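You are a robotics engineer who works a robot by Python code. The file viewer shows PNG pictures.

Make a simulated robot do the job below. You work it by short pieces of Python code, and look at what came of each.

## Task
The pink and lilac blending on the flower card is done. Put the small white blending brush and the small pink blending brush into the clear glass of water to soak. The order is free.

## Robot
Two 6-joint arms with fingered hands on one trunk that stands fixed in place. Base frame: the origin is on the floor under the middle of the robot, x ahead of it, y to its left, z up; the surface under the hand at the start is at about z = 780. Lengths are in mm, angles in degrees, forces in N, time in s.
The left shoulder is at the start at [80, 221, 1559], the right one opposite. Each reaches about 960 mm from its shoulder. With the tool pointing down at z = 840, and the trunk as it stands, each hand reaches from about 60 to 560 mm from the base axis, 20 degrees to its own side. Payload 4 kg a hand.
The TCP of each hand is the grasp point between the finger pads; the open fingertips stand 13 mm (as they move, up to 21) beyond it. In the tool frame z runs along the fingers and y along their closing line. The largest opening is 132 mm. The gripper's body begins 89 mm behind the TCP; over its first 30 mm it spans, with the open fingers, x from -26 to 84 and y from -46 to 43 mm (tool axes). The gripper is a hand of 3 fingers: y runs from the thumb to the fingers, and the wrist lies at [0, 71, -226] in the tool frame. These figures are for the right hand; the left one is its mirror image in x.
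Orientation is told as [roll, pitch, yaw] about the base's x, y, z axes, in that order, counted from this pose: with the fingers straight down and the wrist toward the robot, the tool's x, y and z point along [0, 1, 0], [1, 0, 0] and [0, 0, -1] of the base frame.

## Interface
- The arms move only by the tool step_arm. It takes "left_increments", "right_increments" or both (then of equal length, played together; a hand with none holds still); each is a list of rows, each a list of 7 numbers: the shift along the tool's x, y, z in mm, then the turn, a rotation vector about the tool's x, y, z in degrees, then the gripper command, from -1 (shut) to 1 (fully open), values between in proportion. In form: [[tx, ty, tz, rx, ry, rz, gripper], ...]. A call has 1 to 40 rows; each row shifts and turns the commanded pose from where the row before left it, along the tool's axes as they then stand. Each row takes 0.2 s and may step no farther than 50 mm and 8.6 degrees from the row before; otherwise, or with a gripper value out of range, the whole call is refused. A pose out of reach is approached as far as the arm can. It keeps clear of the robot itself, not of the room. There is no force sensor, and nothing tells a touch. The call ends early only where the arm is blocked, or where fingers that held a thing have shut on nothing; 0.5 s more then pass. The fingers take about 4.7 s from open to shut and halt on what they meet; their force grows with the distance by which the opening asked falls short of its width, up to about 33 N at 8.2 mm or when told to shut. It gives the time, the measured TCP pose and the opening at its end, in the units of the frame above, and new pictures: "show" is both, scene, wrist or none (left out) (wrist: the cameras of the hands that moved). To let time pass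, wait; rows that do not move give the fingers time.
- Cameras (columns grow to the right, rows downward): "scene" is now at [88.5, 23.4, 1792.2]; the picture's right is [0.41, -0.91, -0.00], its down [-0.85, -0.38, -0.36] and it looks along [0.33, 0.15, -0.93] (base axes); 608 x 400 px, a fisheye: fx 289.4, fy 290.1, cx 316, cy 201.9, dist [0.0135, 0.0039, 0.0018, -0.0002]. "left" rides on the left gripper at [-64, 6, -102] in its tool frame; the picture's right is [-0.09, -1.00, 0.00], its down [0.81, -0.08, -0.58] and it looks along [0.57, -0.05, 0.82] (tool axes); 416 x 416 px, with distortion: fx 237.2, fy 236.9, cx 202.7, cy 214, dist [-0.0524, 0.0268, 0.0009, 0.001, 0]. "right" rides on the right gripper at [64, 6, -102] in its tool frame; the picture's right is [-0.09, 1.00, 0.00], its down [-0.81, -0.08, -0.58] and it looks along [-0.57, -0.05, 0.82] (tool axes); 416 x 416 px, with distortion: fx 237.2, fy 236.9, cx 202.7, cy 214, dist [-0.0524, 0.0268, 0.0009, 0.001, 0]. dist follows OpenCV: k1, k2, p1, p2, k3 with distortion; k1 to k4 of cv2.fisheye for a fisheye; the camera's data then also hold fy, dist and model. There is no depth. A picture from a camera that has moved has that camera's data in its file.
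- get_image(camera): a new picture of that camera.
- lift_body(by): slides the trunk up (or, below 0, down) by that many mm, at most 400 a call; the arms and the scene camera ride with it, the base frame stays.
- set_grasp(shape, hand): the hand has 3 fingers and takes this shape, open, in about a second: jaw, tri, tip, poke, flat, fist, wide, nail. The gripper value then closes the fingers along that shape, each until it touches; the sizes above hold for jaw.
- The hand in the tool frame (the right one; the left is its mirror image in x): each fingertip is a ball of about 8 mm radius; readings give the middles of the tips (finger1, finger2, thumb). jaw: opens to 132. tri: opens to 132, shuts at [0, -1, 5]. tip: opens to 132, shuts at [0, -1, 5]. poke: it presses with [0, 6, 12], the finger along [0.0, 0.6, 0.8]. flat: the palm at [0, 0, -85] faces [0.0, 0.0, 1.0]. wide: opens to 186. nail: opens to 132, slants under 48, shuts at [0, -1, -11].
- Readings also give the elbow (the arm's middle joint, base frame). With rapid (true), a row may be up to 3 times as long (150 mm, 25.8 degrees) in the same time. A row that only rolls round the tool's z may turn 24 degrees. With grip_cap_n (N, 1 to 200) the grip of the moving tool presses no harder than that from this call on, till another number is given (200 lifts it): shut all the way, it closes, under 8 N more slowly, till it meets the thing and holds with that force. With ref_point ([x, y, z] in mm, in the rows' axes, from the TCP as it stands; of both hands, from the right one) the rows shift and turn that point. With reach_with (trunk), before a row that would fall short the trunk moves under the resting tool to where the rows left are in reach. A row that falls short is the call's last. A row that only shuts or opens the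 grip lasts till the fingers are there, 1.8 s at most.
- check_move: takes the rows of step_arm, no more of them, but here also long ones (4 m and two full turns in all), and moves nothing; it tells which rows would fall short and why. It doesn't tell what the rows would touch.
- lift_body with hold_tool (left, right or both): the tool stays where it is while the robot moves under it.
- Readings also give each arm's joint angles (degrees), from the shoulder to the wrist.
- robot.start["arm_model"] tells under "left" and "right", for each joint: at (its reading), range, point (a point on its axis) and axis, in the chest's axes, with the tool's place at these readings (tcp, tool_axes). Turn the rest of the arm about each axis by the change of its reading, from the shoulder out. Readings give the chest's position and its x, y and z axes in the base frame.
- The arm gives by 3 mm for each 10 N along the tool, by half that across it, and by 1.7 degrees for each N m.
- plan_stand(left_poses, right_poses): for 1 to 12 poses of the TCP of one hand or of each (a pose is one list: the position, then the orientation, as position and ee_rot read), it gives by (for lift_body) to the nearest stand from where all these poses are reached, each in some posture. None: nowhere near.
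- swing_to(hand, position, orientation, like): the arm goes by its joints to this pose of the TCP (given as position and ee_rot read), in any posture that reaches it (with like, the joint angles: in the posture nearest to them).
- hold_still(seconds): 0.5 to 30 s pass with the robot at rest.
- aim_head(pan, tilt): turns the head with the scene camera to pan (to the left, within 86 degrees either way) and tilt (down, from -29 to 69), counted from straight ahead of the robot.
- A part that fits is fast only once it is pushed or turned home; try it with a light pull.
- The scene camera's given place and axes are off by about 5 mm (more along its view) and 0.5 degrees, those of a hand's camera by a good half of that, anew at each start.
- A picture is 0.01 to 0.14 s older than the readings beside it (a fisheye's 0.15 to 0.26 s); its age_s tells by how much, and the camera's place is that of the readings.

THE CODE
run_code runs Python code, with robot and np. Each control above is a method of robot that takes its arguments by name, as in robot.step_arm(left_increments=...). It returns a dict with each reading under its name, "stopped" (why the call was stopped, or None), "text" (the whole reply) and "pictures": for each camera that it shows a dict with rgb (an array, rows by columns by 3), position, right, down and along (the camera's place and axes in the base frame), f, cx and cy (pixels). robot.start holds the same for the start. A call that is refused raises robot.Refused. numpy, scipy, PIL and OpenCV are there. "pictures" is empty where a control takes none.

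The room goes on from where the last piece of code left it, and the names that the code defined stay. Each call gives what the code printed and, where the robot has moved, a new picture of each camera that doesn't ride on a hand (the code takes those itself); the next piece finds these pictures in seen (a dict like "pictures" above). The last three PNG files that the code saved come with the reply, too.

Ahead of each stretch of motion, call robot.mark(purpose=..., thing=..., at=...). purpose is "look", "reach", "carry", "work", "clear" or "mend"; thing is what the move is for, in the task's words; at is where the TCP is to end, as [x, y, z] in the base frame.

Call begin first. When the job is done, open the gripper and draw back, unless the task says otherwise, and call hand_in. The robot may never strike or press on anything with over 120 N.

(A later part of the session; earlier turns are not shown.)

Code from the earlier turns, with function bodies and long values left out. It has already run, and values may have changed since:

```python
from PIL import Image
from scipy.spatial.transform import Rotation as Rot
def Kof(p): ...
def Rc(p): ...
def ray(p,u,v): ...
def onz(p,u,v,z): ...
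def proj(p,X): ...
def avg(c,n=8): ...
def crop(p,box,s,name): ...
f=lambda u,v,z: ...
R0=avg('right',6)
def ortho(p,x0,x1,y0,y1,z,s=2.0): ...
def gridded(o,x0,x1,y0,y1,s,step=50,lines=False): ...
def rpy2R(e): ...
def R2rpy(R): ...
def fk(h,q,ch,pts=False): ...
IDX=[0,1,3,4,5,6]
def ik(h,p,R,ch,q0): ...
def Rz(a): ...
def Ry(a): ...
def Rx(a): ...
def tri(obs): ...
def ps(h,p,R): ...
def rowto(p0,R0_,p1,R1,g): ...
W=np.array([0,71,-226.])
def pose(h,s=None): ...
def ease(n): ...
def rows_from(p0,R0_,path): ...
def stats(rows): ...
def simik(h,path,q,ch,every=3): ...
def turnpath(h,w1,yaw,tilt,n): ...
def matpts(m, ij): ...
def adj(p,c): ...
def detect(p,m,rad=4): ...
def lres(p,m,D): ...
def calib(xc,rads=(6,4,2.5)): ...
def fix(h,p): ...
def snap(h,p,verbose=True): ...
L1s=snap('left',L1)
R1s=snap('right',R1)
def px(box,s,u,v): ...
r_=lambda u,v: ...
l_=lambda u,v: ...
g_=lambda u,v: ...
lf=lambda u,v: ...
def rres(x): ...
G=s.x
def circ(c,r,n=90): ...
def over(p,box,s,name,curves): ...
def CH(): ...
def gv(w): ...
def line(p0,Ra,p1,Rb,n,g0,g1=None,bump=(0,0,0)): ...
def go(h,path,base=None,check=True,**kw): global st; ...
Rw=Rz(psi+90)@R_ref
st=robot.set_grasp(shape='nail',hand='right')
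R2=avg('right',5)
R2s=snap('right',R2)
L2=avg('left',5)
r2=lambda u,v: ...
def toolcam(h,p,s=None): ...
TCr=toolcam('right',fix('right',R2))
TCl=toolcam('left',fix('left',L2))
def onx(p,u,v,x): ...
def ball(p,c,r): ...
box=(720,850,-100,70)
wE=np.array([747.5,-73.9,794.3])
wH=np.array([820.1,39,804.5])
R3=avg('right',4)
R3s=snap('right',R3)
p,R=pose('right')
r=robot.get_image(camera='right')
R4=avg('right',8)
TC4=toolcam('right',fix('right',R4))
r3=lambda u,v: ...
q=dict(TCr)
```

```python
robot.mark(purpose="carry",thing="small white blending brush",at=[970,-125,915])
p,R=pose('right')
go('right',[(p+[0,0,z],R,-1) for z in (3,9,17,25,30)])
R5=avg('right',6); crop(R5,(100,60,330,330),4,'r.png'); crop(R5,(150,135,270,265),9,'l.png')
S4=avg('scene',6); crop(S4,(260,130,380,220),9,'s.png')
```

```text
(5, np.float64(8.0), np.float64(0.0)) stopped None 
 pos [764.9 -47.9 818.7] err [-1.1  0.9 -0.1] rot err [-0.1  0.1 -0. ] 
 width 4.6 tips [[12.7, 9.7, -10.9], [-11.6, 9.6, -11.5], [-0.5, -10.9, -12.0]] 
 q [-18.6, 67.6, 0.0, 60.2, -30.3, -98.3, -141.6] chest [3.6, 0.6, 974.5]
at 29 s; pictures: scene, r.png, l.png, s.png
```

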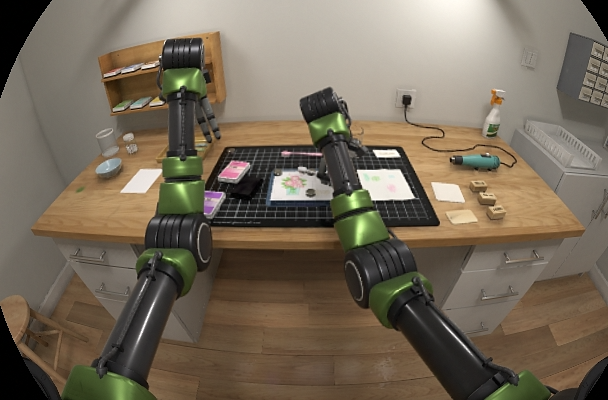

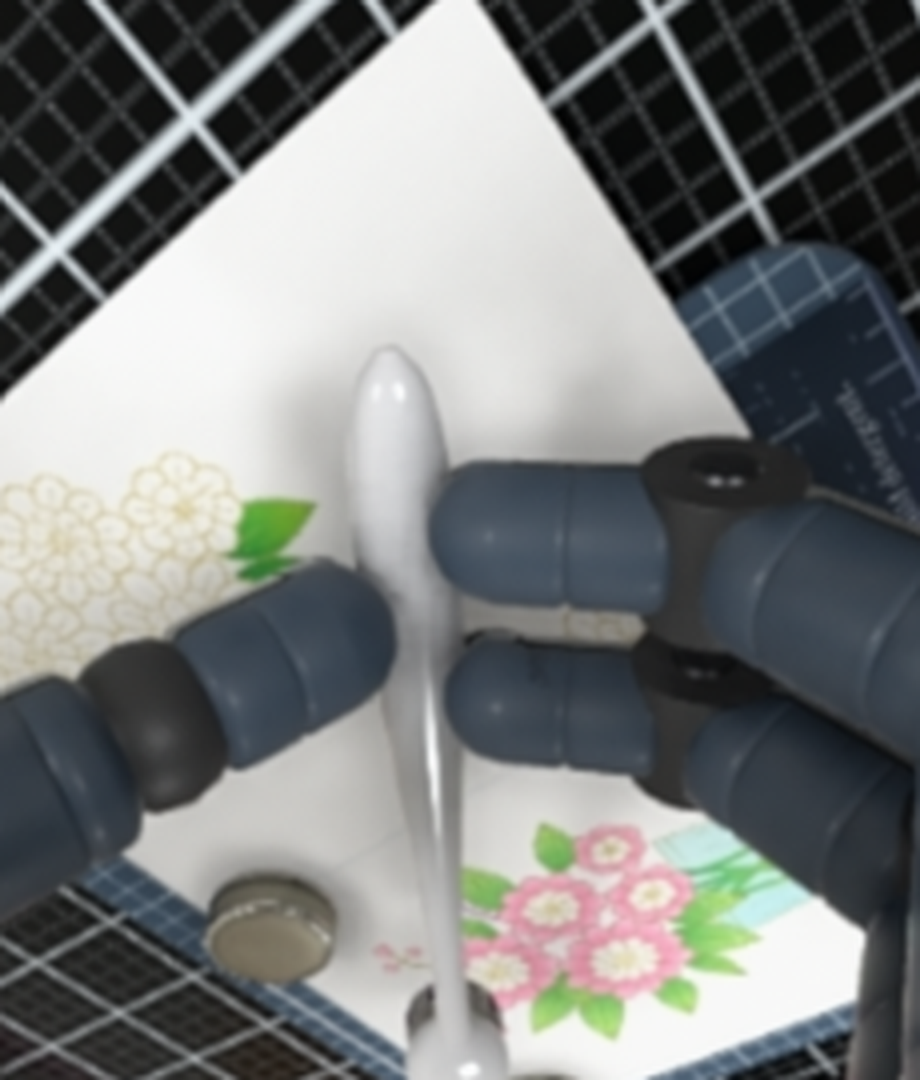

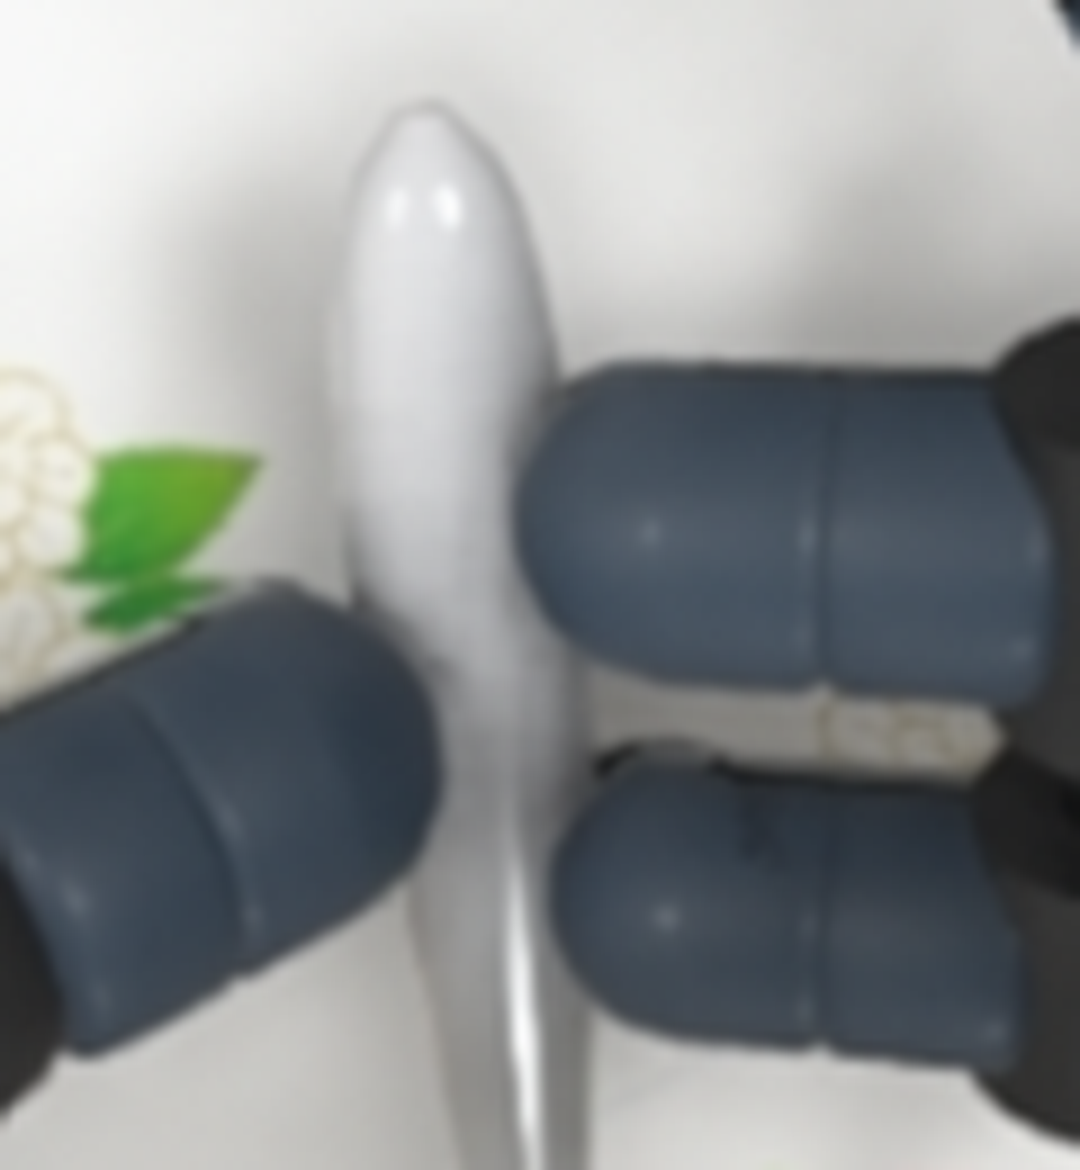

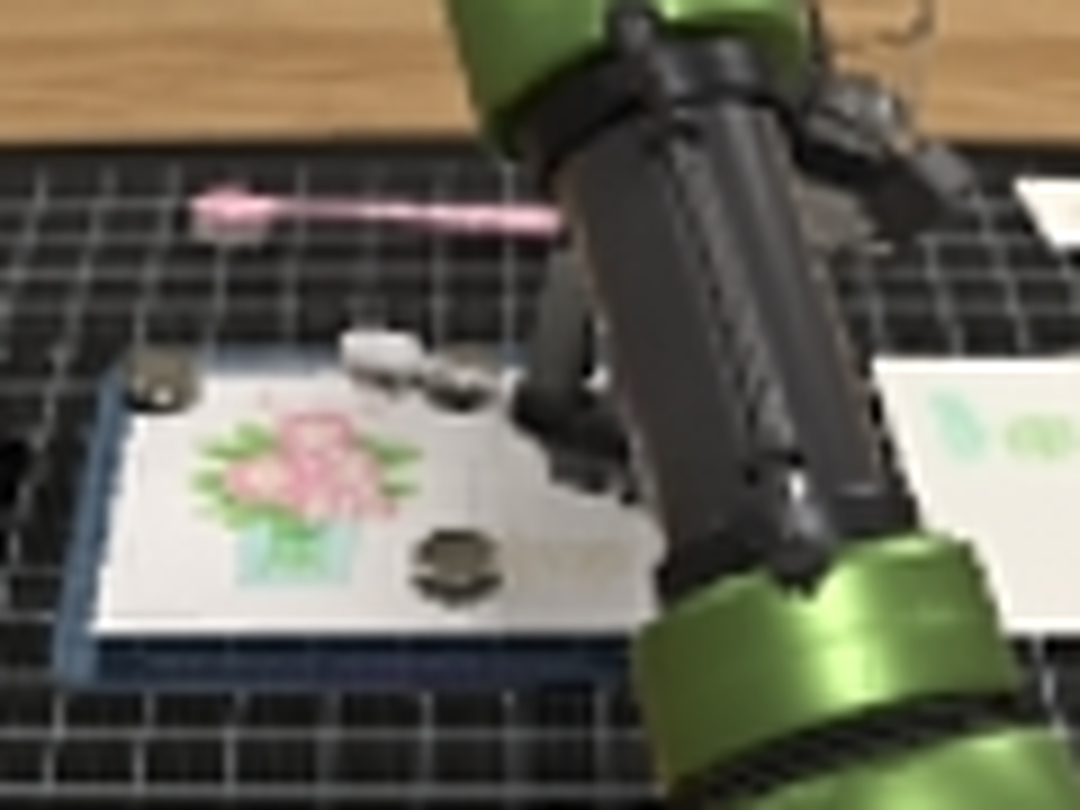

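```python
def HS(psi,lean,laz):  # tool x up, tool z horizontal at azimuth psi; then the up direction leans toward azimuth laz
    z=np.array([np.cos(np.radians(psi)),np.sin(np.radians(psi)),0]); x=np.array([0,0,1.]); R=np.array([x,np.cross(z,x),z]).T
    d=np.array([np.cos(np.radians(laz)),np.sin(np.radians(laz)),0]); return Rot.from_rotvec(np.cross(x,d)*lean,degrees=True).as_matrix()@R
tipT=np.array([-117,-1,-6.])
for laz in (-60,-90,-120):
  for psi in (-70,-55,-40,-25,-10,5):
    d=np.array([np.cos(np.radians(laz)),np.sin(np.radians(laz)),0]); R=HS(psi,20,laz); o=[]
    for z in (895,799):
        p=np.array([G[0],G[1],z])-6*d-R@tipT
        best=min([ik('right',p,R,CH(),q0) for q0 in ([-10,70,0,50,-80,-30,-160],[-10,70,0,50,-120,30,-130])],key=lambda a:a[1])
        o+=[best[0][IDX].round(),round(best[1])]
    print(laz,psi,*o)
```

```text
-60 -70 [ -18.   87.   13.  -81.  -37. -172.] 92 [ -17.   81.   13.  -79.  -36. -172.] 77
-60 -55 [ -16.   87.   13.  -81.  -28. -172.] 69 [ -16.   81.   13.  -80.  -27. -172.] 50
-60 -40 [  -8.   92.   13. -164.   24.  -85.] 52 [ -14.   80.   13.  -80.  -16. -172.] 38
-60 -25 [  -8.   75.   46. -164.   37.  -84.] 6 [  -8.   66.   48. -164.   30.  -85.] 1
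-60 -10 [  -4.   71.   50. -137.   40. -106.] 0 [  -4.   63.   51. -129.   35. -115.] 0
-60 5 [   1.   72.   44. -108.   48. -129.] 0 [   1.   65.   44. -101.   46. -140.] 0
-90 -70 [ -18.   88.   13.  -79.  -40. -172.] 59 [ -18.   82.   13.  -77.  -39. -172.] 46
-90 -55 [ -17.   88.   13.  -79.  -31. -172.] 32 [ -16.   82.   13.  -78.  -30. -172.] 13
-90 -40 [ -15.   87.   13.  -80.  -20. -172.] 33 [ -14.   81.   13.  -79.  -19. -172.] 24
-90 -25 [  -8.   66.   57. -164.   29.  -84.] 6 [  -9.   58.   57. -164.   20.  -85.] 1
-90 -10 [  -4.   63.   60. -130.   32. -113.] 0 [  -4.   56.   58. -117.   27. -128.] 0
-90 5 [   1.   64.   54. -100.   43. -139.] 0 [   1.   58.   51.  -89.   42. -153.] 0
-120 -70 [ -19.   88.   13.  -82.  -43. -172.] 35 [ -19.   81.   13.  -86.  -42. -165.] 33
-120 -55 [ -18.   87.   14.  -83.  -34. -172.] 1 [ -18.   77.   18.  -92.  -33. -162.] 0
-120 -40 [ -16.   74.   33.  -86.  -21. -172.] 29 [ -15.   62.   43.  -85.  -18. -172.] 14
-120 -25 [  -9.   60.   63. -164.   19.  -90.] 6 [ -10.   53.   60. -161.    9.  -94.] 0
-120 -10 [  -5.   58.   64. -120.   26. -130.] 0 [  -5.   51.   61.  -98.   23. -154.] 0
-120 5 [  -0.   60.   58.  -92.   41. -154.] 0 [  -0.   54.   53.  -80.   42. -170.] 0
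at 29 s; pictures: none, as the robot has not moved
```

```python
def seg(a,b,r,n=5): return [(*(np.array(a,float)+(np.array(b,float)-a)*t),r) for t in np.linspace(0,1,n)]
def handmodel(h,w):
    o=w/2; S=[]
    for x in (12,-12): S+=seg((x,8+o,-11),(x,28.5+o,-23),9)+seg((x,28.5+o,-23),(x,47+o*.6,-52),11)+seg((x,47+o*.6,-52),(x,32,-90),12)
    S+=seg((0,-9-o,-12),(0,-30-o,-24),10)+seg((0,-30-o,-24),(0,-49-o*.6,-53),12)+seg((0,-49-o*.6,-53),(0,-32,-90),13)
    sg=1 if h=='right' else -1
    S+=seg((0,-20,-112),(0,20,-112),34,3)+[(64*sg,6,-104,22),(75*sg,6,-120,22)]+seg((0,10,-150),(0,71,-226),52,4)
    return np.array(S)
def glassdist(X,r):
    rr=np.hypot(X[:,0]-G[0],X[:,1]-G[1]); a=np.array([32.,788]); b=np.array([G[3],G[2]]); Q=np.c_[rr,X[:,2]]
    t=np.clip((Q-a)@(b-a)/((b-a)@(b-a)),0,1); return (np.linalg.norm(Q-a-t[:,None]*(b-a),axis=1)-r-1.5).min()
def clear(S,p,R):
    X=S[:,:3]@R.T+p; return round(glassdist(X,S[:,3]),1),round((X[:,2]-S[:,3]).min()-788,1)
BW=np.array(seg((27,-1,-6),(-90,-1,-8),5,12)+[(-103,-1,-4,13)])
HM=handmodel('right',5)
def offs(h):
    p,R=fk(h,st[h+'_joint angles'],CH()); P_,R_=pose(h); return P_-p,Rot.from_matrix(R_@R.T).as_rotvec(degrees=True)
print(offs('right'))
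Rg=HS(-12,16,-90); pA=np.array([G[0],G[1]+3,905])-Rg@tipT
qA,e=ik('right',pA,Rg,CH(),[-10,70,0,50,-120,30,-130]); print(pA,qA,e)
q0=np.array(st['right_joint angles']); n=30
sp=ease(n); path=[]
p0,Ra=pose('right'); w0=p0+Ra@W; w1=pA+Rg@W
dR0=Rot.from_matrix(Ra@fk('right',q0,CH())[1].T).as_rotvec()
for i,s in enumerate(sp):
    q=q0+(qA-q0)*s; p,R=fk('right',q,CH()); R=Rot.from_rotvec(dR0).as_matrix()@R
    t=(i+1)/n
    p=w0+(w1-w0)*s+np.array([0,0,52*np.sin(np.pi*t)**1.3])-R@W
    path.append((p,R,-1))
    if i%2==1: print(i,p,'tip',p+R@tipT,clear(BW,p,R),clear(HM,p,R))
simik('right',path,q0,CH(),2)
rows=rows_from(p0,Ra,path); print(stats(rows)); print(robot.check_move(right_increments=rows)['text'])
```

```text
(array([ 0.6,  1.6, -0.8]), array([-0.1,  0.2,  0. ]))
[ 975.2 -141.4 1016.9] [  -5.    64.9    0.    59.5 -138.    33.7 -109.6] 4.219605766872212e-13
1 [772.7 -53.9 827.8] tip [836.7  44.  834.6] (np.float64(149.2), np.float64(31.5)) (np.float64(105.3), np.float64(41.3))
3 [793.7 -71.2 845.7] tip [859.6  25.2 854.3] (np.float64(118.4), np.float64(51.1)) (np.float64(91.6), np.float64(57.8))
5 [823.3 -98.2 873.2] tip [890.9  -3.1 884.4] (np.float64(74.7), np.float64(80.9)) (np.float64(78.8), np.float64(83.0))
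7 [ 855.8 -131.4  912.5] tip [923.2 -36.5 925.4] (np.float64(46.3), np.float64(121.8)) (np.float64(77.4), np.float64(117.5))
9 [ 885.3 -164.3  963. ] tip [950.4 -67.6 974.8] (np.float64(78.6), np.float64(171.6)) (np.float64(92.0), np.float64(158.9))
11 [ 908.1 -189.3 1020.2] tip [ 968.8  -89.2 1025.7] (np.float64(133.3), np.float64(223.4)) (np.float64(127.5), np.float64(207.0))
13 [ 923.6 -200.  1075.3] tip [ 978.6  -96.8 1067.8] (np.float64(177.9), np.float64(267.4)) (np.float64(166.1), np.float64(240.9))
15 [ 934.1 -195.1 1117.8] tip [ 982.7  -91.8 1091.5] (np.float64(202.6), np.float64(293.6)) (np.float64(191.7), np.float64(237.6))
17 [ 942.8 -179.  1139.8] tip [ 984.2  -80.8 1091.2] (np.float64(204.1), np.float64(296.1)) (np.float64(204.1), np.float64(231.3))
19 [ 951.6 -159.8 1138.9] tip [ 984.6  -72.2 1068.5] (np.float64(183.4), np.float64(276.1)) (np.float64(201.0), np.float64(222.6))
21 [ 960.3 -144.8 1119. ] tip [ 983.6  -71.5 1030.6] (np.float64(147.6), np.float64(240.3)) (np.float64(185.0), np.float64(212.0))
23 [ 967.6 -137.5 1088.1] tip [980.4 -79.3 987.2] (np.float64(106.3), np.float64(198.4)) (np.float64(161.9), np.float64(200.3))
25 [ 972.3 -137.1 1055.4] tip [975.7 -91.6 947.5] (np.float64(70.3), np.float64(159.5)) (np.float64(138.4), np.float64(188.5))
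27 [ 974.6 -139.7 1029.1] tip [ 971.1 -102.6  918.1] (np.float64(48.1), np.float64(130.3)) (np.float64(118.5), np.float64(177.8))
29 [ 975.2 -141.2 1016. ] tip [ 969.2 -107.   904.1] (np.float64(38.8), np.float64(116.5)) (np.float64(107.0), np.float64(170.7))
0 [766.9 -49.4 822. ] [ -18.7   68.1   59.4  -30.7  -97.9 -141.4] 0.0
2 [781.8 -61.2 835.7] [ -18.3   68.9   59.2  -33.4  -95.1 -141. ] 0.0
4 [807.8 -83.7 858.1] [ -17.7   69.7   59.   -38.3  -89.6 -140.1] 0.0
6 [ 839.6 -114.4  891.3] [ -16.8   70.4   58.9  -45.   -81.7 -138.7] 0.0
8 [ 871.2 -148.4  936.5] [ -15.8   71.    58.8  -52.8  -71.5 -137.2] 0.0
10 [ 897.7 -178.3  991.3] [ -14.5   71.4   58.8  -61.3  -59.7 -135.5] 0.0
12 [ 916.7 -196.7 1048.7] [ -13.2   71.4   58.8  -69.8  -46.6 -134.1] 0.0
14 [ 929.3 -199.4 1098.7] [ -11.9   71.2   58.9  -77.6  -32.9 -133.4] 0.0
16 [ 938.5 -188.  1131.7] [ -10.5   70.8   59.   -82.7  -19.2 -135.3] 0.0
18 [ 947.2 -169.3 1142.1] [  -9.2   70.    59.1  -70.2   -6.6 -154.6] 0.0
19 [ 951.6 -159.8 1138.9] [  -8.9   70.    57.5  -56.4   -1.8 -172. ] 5.7
20 [ 956.1 -151.4 1130.9] [  -8.    69.1   59.2 -139.4    7.4  -91.8] 0.0
22 [ 964.2 -140.1 1104.3] [  -6.9   68.1   59.3 -130.5   17.2 -106.4] 0.0
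24 [ 970.3 -136.7 1071.4] [  -6.    67.1   59.4 -133.1   25.3 -108.6] 0.0
26 [ 973.7 -138.3 1041. ] [  -5.4   66.    59.4 -136.3   30.9 -109.1] 0.0
28 [ 975.1 -140.8 1020.4] [  -5.1   65.2   59.4 -138.    33.7 -109.3] 0.0
29 [ 975.2 -141.2 1016. ] [  -5.    64.9   59.5 -138.1   33.9 -109.5] 0.0
(30, np.float64(34.0), np.float64(7.6))
right hand would fall short: row 20, 21, 22, 23, 24, 25, 26, 27, 28 (row 20: joint 6 at its end (1 is at the shoulder); short by 3.0 mm and 3.0 degrees; another posture of the arm reaches the last pose; with reach_with the robot looks for a place from which the rows are in reach)
right fingertips at the last pose, as now bent (base frame): [[962.0, -153.0, 1025.0], [962.0, -147.0, 1002.0], [965.0, -130.0, 1019.0]]
at 29 s; pictures: scene
```

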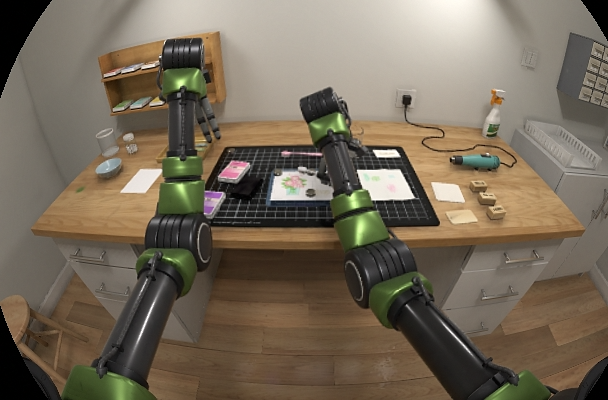

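```python
from scipy.interpolate import PchipInterpolator
def jpath(h,q0,q1,n,g,dj2=None):
    p0,Ra=pose(h); f0=fk(h,q0,CH()); dp=p0-f0[0]; dR=Ra@f0[1].T; out=[]
    for s in ease(n):
        q=q0+(q1-q0)*s
        if dj2 is not None: q[1]+=dj2(s)
        p,R=fk(h,q,CH()); out.append((p+dp,dR@R,g))
    return out
from scipy.interpolate import CubicSpline
dj=CubicSpline([0,.2,.45,.7,1],[0,2.6,0.2,-3.2,0])
path=jpath('right',q0,qA,30,-1,dj)
for i,(p,R,g) in enumerate(path):
    if i%2==1: print(i,p,'tip',p+R@tipT,*clear(BW,p,R),*clear(HM,p,R))
rows=rows_from(p0,Ra,path); print(stats(rows)); print(robot.check_move(right_increments=rows)['text'])
```

```text
1 [773.8 -53.5 825.4] tip [837.8  44.3 832.7] 148.8 29.5 104.6 38.8
3 [797.2 -70.  844.4] tip [862.9  26.4 854.9] 117.0 51.4 89.2 56.1
5 [828.9 -96.3 873.9] tip [895.9  -1.4 888.5] 72.9 84.6 75.0 83.1
7 [ 861.7 -129.3  911.6] tip [928.5 -34.6 928.6] 47.0 121.6 71.9 115.1
9 [ 890.2 -162.5  953.3] tip [954.7 -65.9 968.9] 72.2 162.8 81.1 147.8
11 [ 911.9 -187.7  993.7] tip [ 972.4  -87.6 1001.4] 109.4 198.9 101.3 178.9
13 [ 927.8 -198.2 1026.2] tip [ 982.8  -95.  1019. ] 129.1 218.6 119.7 191.3
15 [ 940.5 -192.9 1045.6] tip [ 988.4  -89.7 1017.6] 128.9 219.9 123.3 169.8
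17 [ 951.5 -176.5 1050.1] tip [990.5 -78.6 998.8] 111.8 204.1 119.0 151.2
19 [ 960.9 -157.2 1043.1] tip [989.6 -70.3 970.1] 85.2 177.9 110.1 139.7
21 [ 968.1 -142.5 1031.3] tip [986.1 -69.9 941.1] 58.2 151.0 102.0 137.6
23 [ 972.8 -135.7 1021.3] tip [981.  -77.9 919.7] 39.3 130.9 99.1 144.1
25 [ 975.1 -135.5 1016.4] tip [975.7 -90.3 908.3] 33.5 120.3 101.8 155.4
27 [ 975.8 -138.3 1015.7] tip [ 971.4 -101.2  904.6] 36.7 116.9 105.2 166.2
29 [ 975.8 -139.9 1016. ] tip [ 969.8 -105.6  904.1] 38.7 116.5 106.8 170.7
(30, np.float64(30.7), np.float64(7.4))
every row is in reach
right fingertips at the last pose, as now bent (base frame): [[963.0, -152.0, 1025.0], [963.0, -145.0, 1002.0], [966.0, -129.0, 1019.0]]
at 29 s; pictures: scene
```

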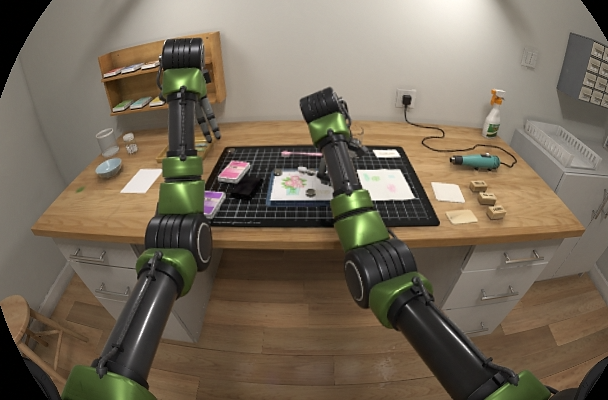

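```python
go('right',path)
R6=avg('right',5); crop(R6,(0,0,416,416),2.5,'r.png')
S5=avg('scene',6); crop(S5,(280,50,420,180),8,'s.png')
L3=avg('left',5); L3s=snap('left',L3); p,R=pose('right')
over(L3s,(60,250,226,416),6,'l.png',[circ(G[:3],G[3]),BW[:,:3]@R.T+p,[p+R@tipT]])
```

```text
(30, np.float64(30.7), np.float64(7.4)) stopped None 
 pos [ 976.1 -143.  1015.6] err [ 0.3 -3.1 -0.4] rot err [ 0.2 -0.2 -0.1] 
 width 3.9 tips [[12.7, 9.7, -10.9], [-11.6, 9.6, -11.5], [-0.5, -10.9, -12.0]] 
 q [-5.0, 64.8, 0.0, 59.9, -138.0, 33.7, -109.4] chest [3.7, 0.2, 974.5]
snap 337 0.05 [ 0.6  0.6 -0.6] [-0.14, 0.22, 0.01]
at 35 s; pictures: scene, r.png, s.png, l.png
```

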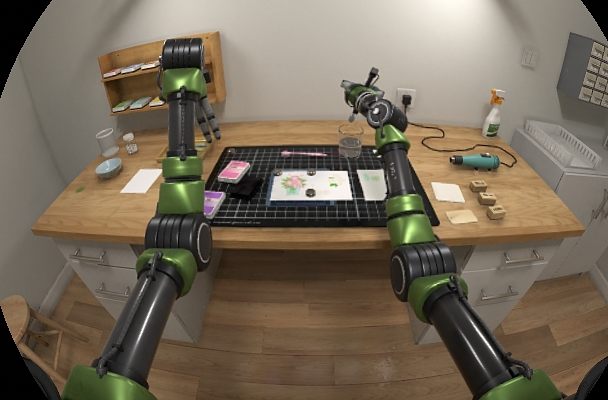

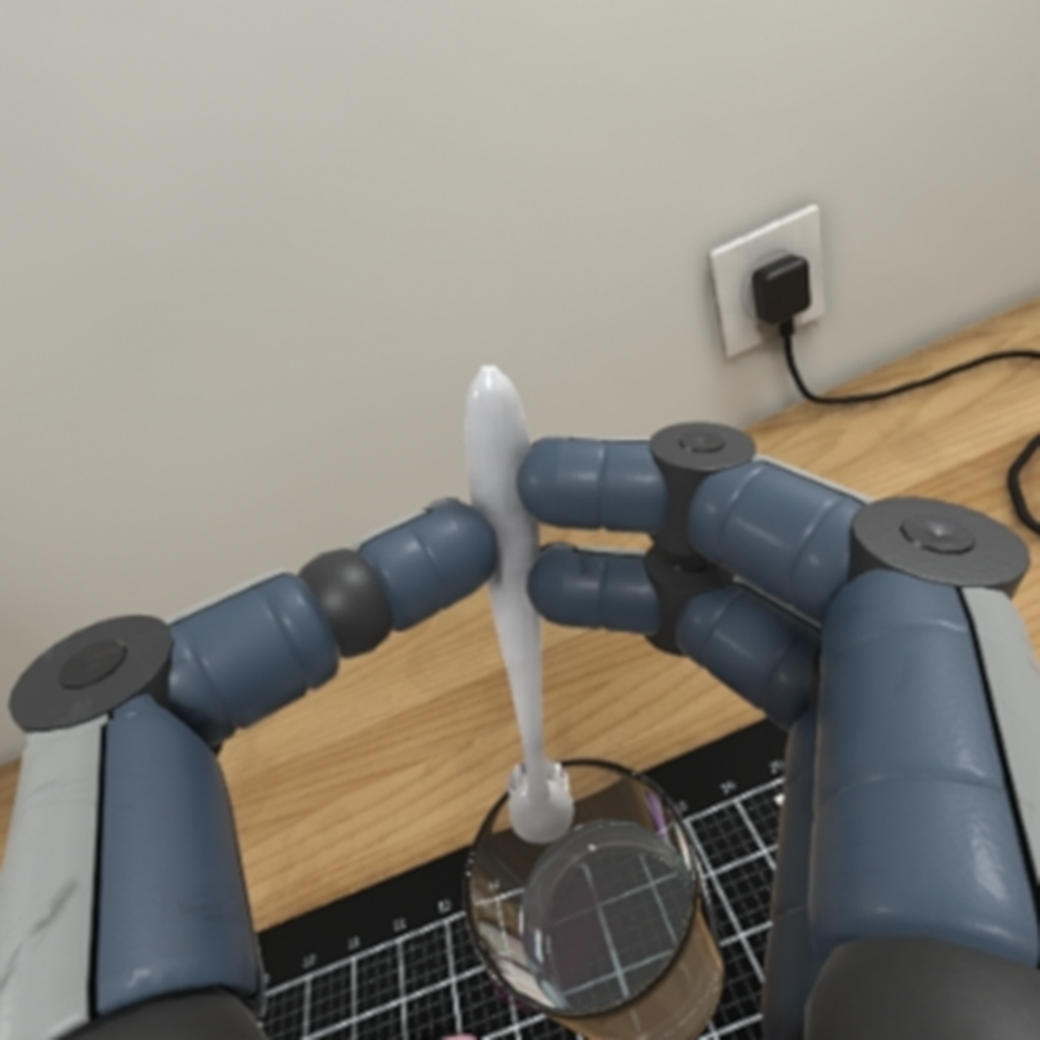

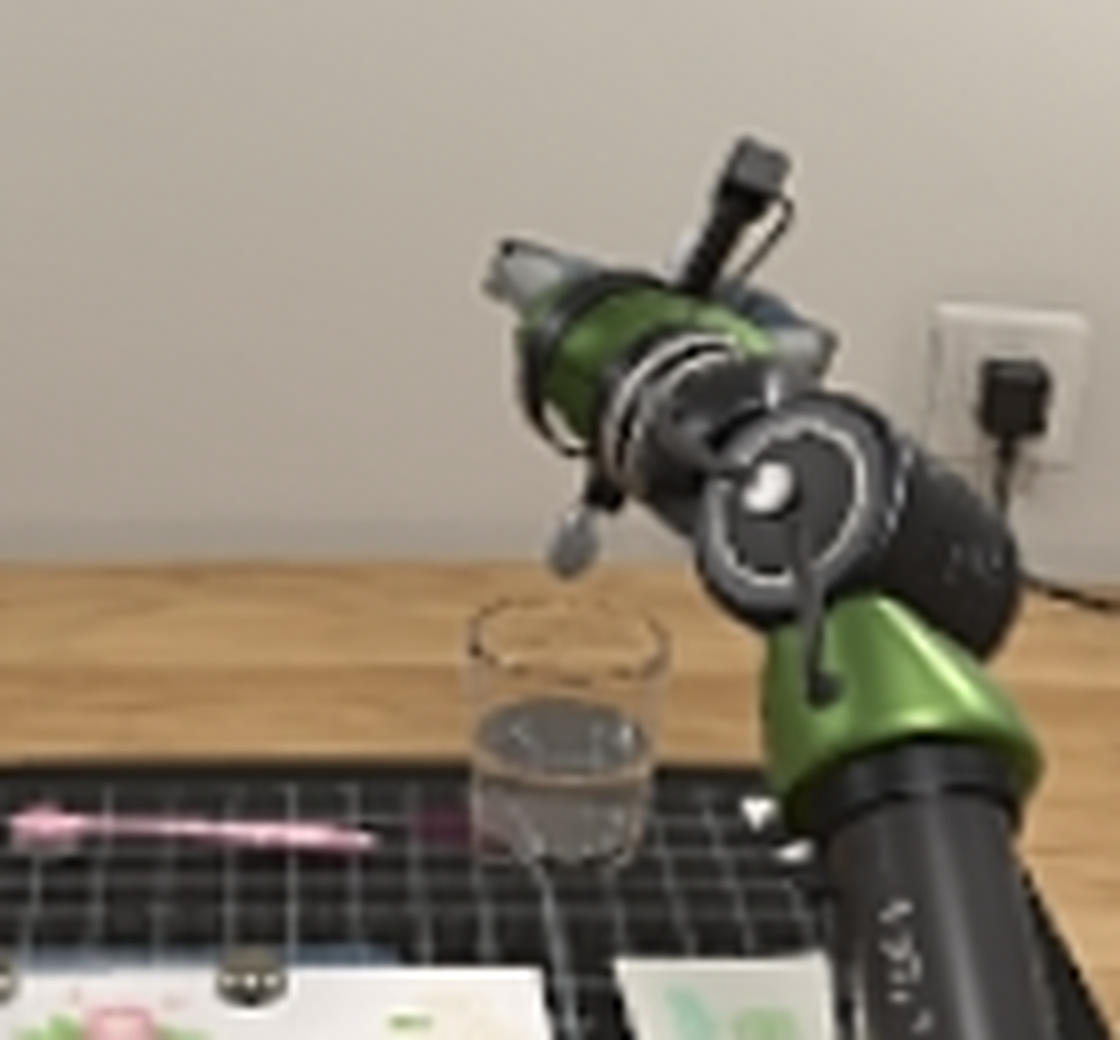

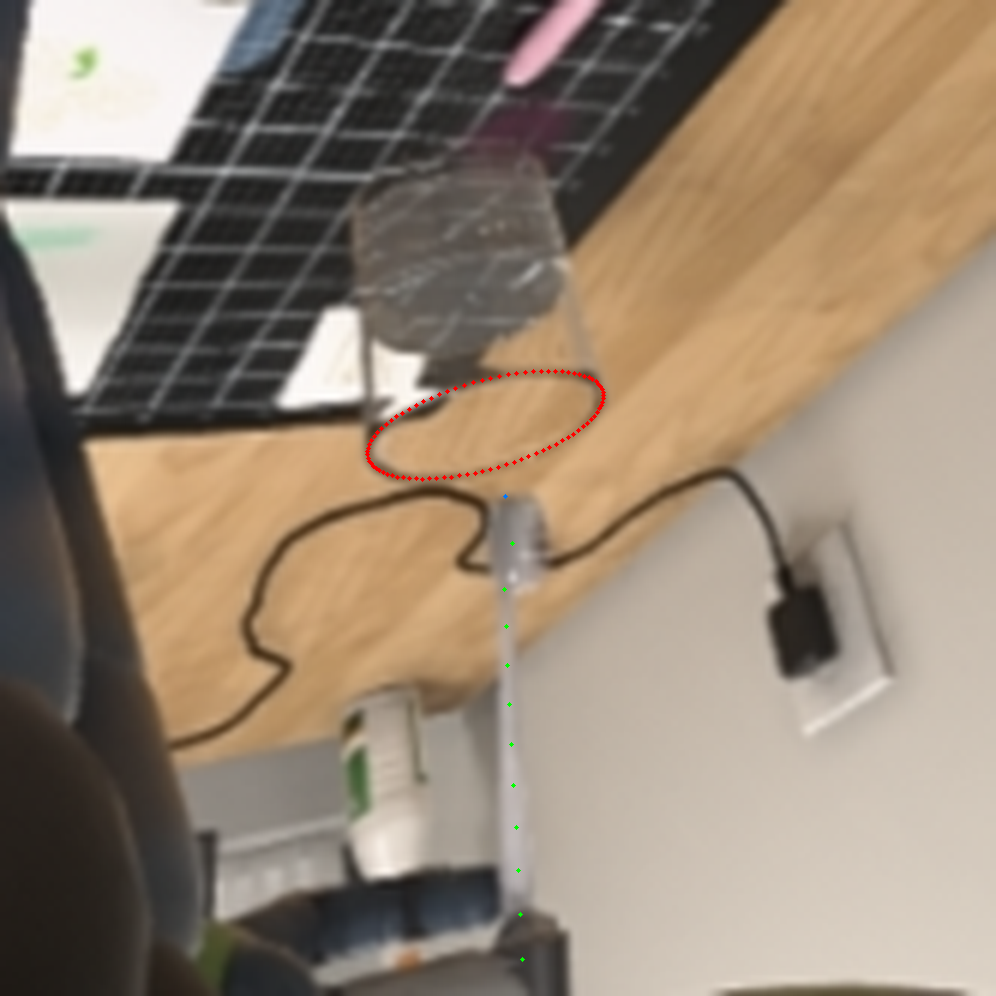

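```python
for laz,lean,off in ((-90,16,5),(-70,16,8),(-70,19,8),(-70,19,11),(-65,21,11)):
    d=np.array([np.cos(np.radians(laz)),np.sin(np.radians(laz)),0]); R=HS(-10,lean,laz)
    p=np.array([G[0],G[1],799])-off*d-R@tipT
    q,e=ik('right',p,R,CH(),st['right_joint angles'])
    print(laz,lean,off,p,'wrist',p+R@W,q[IDX],round(e,1),'brush',*clear(BW[:-1],p,R),'head',*clear(BW[-1:],p,R),'hand',*clear(HM,p,R),*clear(handmodel('right',30),p,R))
```

```text
-90 16 5 [ 975.3 -139.2  910.9] wrist [ 740.4 -168.7  902.5] [  -4.6   56.2   58.2 -121.    28.6 -128. ] 0.0 brush 14.2 32.0 head 17.2 11.4 hand 5.7 62.5 5.5 62.5
-70 16 8 [ 983.5 -134.7  910.4] wrist [ 749.3 -167.3  924.6] [  -4.6   59.5   55.3 -128.6   32.6 -119.5] 0.0 brush 17.3 32.2 head 15.7 11.2 hand 6.0 84.6 5.1 84.6
-70 19 8 [ 985.5 -140.1  908.4] wrist [ 751.6 -173.5  925.1] [  -4.1   59.9   54.5 -127.    32.4 -118. ] 0.0 brush 12.6 31.9 head 16.3 10.9 hand 4.7 85.1 4.2 85.1
-70 19 11 [ 984.5 -137.3  908.4] wrist [ 750.6 -170.6  925.1] [  -4.4   59.8   54.9 -127.5   32.3 -117.5] 0.0 brush 15.5 31.9 head 13.6 10.9 hand 4.1 85.1 3.1 85.1
-65 21 11 [ 988.3 -139.8  906.7] wrist [ 755.4 -174.8  932.3] [  -4.    61.2   53.1 -128.3   33.5 -114.7] 0.0 brush 12.4 31.6 head 14.1 10.7 hand 3.5 92.0 2.8 88.5
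at 35 s; pictures: none, as the robot has not moved
```

```python
laz=-68; d=np.array([np.cos(np.radians(laz)),np.sin(np.radians(laz)),0]); Ri=HS(-10,17,laz); pI=np.array([G[0],G[1],799.5])-8*d-Ri@tipT
robot.mark(purpose="carry",thing="small white blending brush",at=[float(v) for v in pI])
go('right',line(*pose('right'),pI,Ri,14,-1))
R7=avg('right',5); crop(R7,(0,0,416,416),2.5,'r.png')
S6=avg('scene',6); crop(S6,(280,80,440,220),7,'s.png')
L4=avg('left',5); L4s=snap('left',L4); p,R=pose('right')
over(L4s,(80,250,200,370),8,'l.png',[BW[:,:3]@R.T+p,[p+R@tipT]])
```

```text
(14, np.float64(11.3), np.float64(0.7)) stopped None 
 pos [ 984.  -136.   910.3] err [-1.1  0.2  0.1] rot err [ 0.  -0.   0.2] 
 width 3.9 tips [[12.7, 9.7, -10.9], [-11.6, 9.6, -11.5], [-0.5, -10.9, -12.0]] 
 q [-4.4, 60.0, 0.0, 55.4, -128.8, 33.5, -118.0] chest [3.3, 0.1, 974.6]
snap 330 0.05 [-0.3  1.3 -0.5] [-0.14, 0.16, 0.06]
at 39 s; pictures: scene, r.png, s.png, l.png
```

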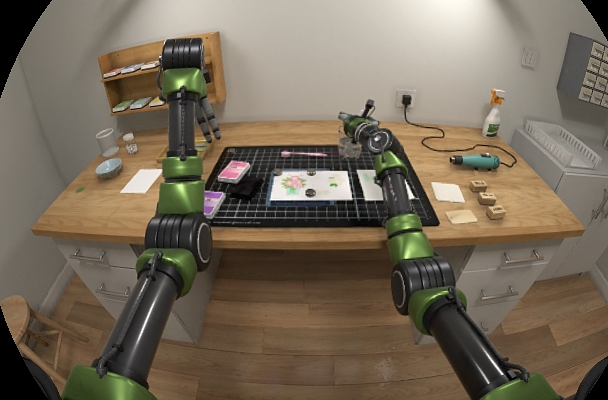

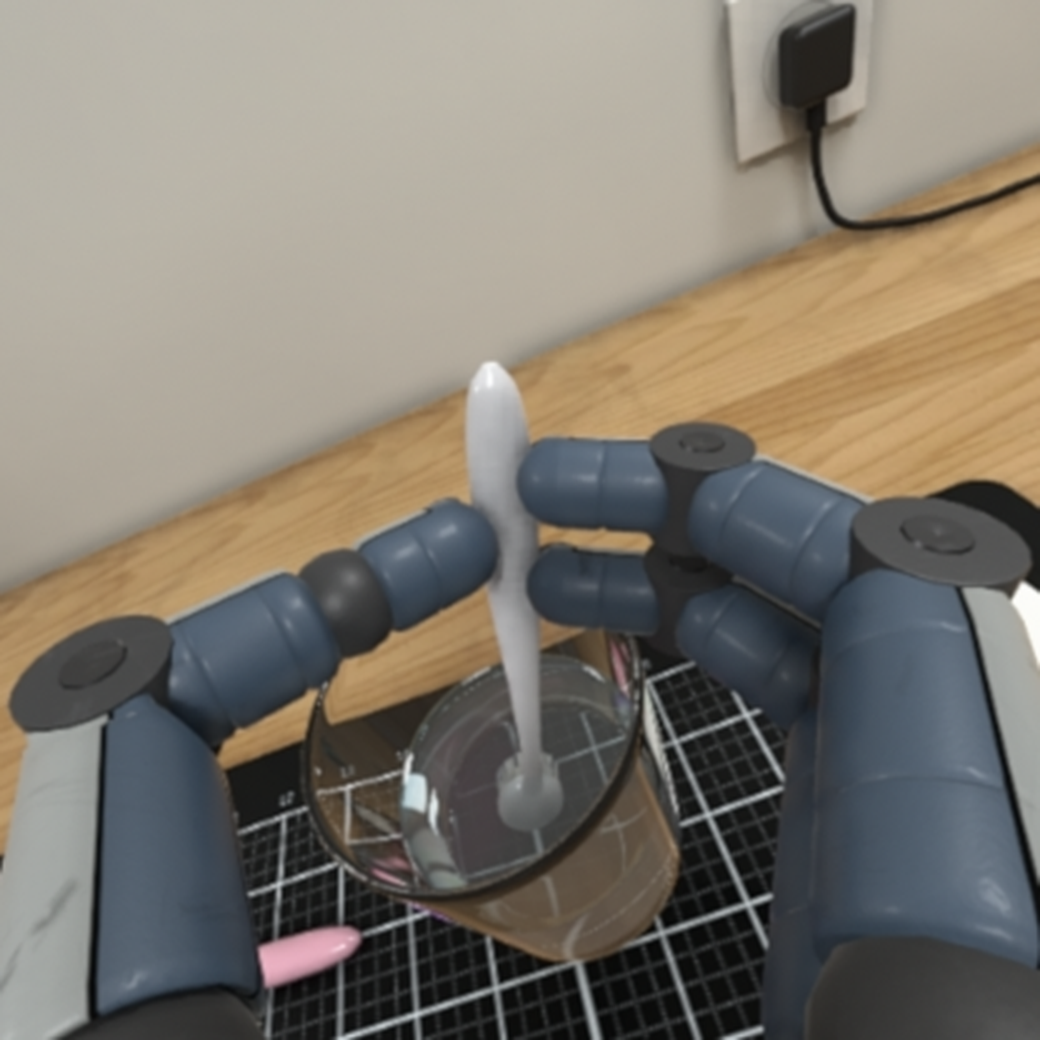

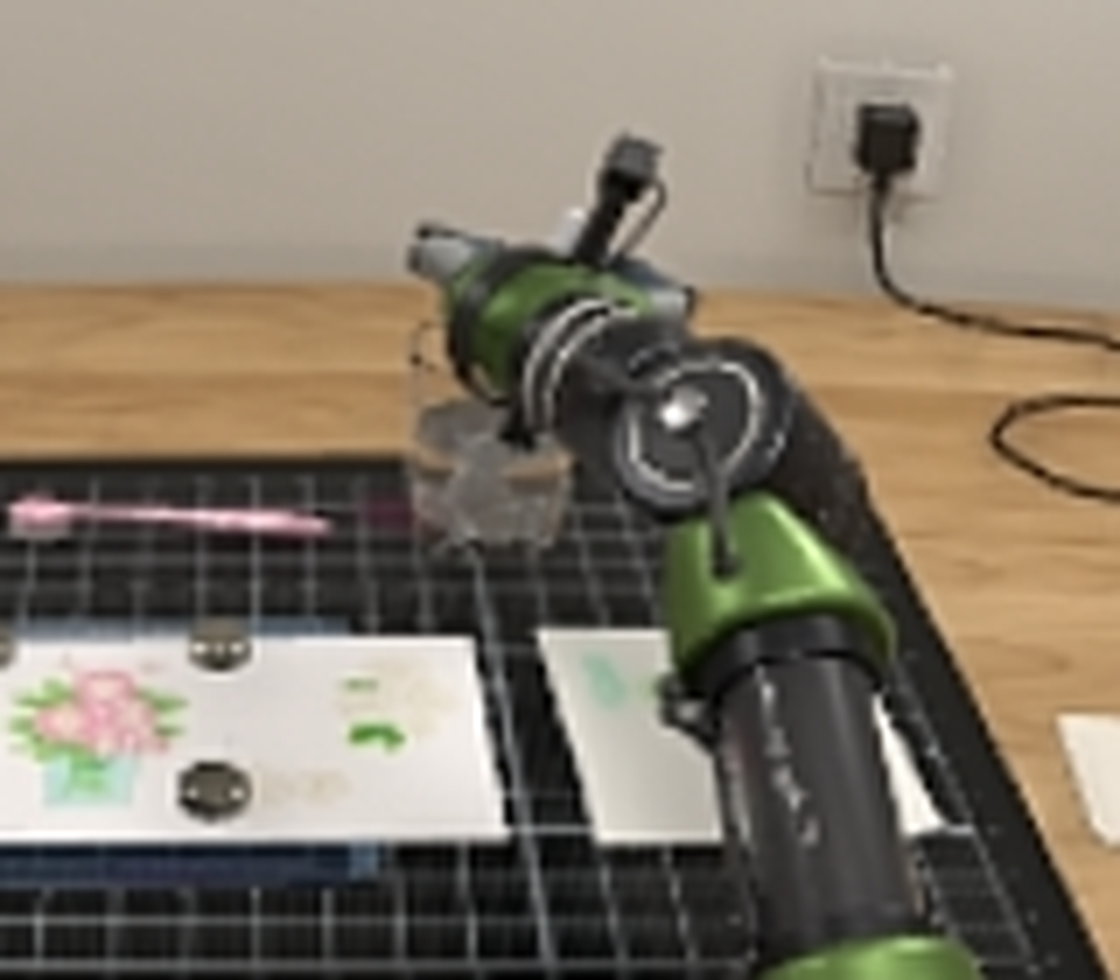

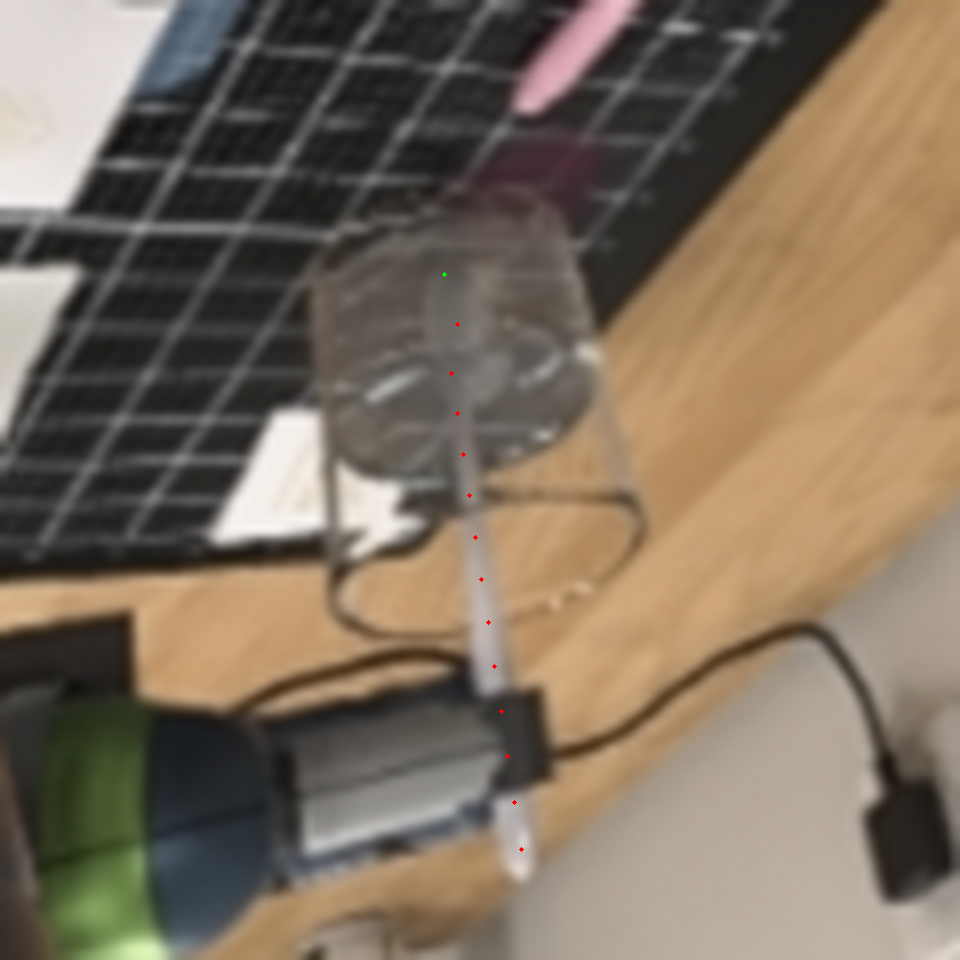

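```python
robot.mark(purpose="clear",thing="small white blending brush",at=[840,-290,1000])
p,R=pose('right')
go('right',[(p,R,gv(38))],check=False)
R8=avg('right',5); crop(R8,(0,0,416,416),2.5,'r.png')
L5=avg('left',5); crop(L5,(80,250,200,370),8,'l.png')
TC=toolcam('right',L4s)
def ony(p,u,v,y):
    d=ray(p,u,v); o=np.array(p['position']); return o+d*(y-o[1])/d[1]
print('block corner',ony(TC,*px((80,250),8,130,613),-10),ony(TC,*px((80,250),8,130,613),0))
crop(L4,(0,290,170,416),7,'s.png')
```

```text
(1, np.float64(0.0), np.float64(0.0)) stopped None 
 pos [ 983.9 -135.2  909.5] err [-0.1  0.8 -0.8] rot err [0.  0.1 0. ] 
 width 36.5 tips [[12.3, 27.6, -9.5], [-12.4, 25.9, -9.6], [-0.9, -27.7, -12.0]] 
 q [-4.4, 59.9, 0.0, 55.4, -128.8, 33.5, -118.0] chest [3.7, 0.2, 974.5]
block corner [ -41.5  -10.  -107.3] [ -42.4    0.  -102. ]
at 40 s; pictures: scene, r.png, l.png, s.png
```

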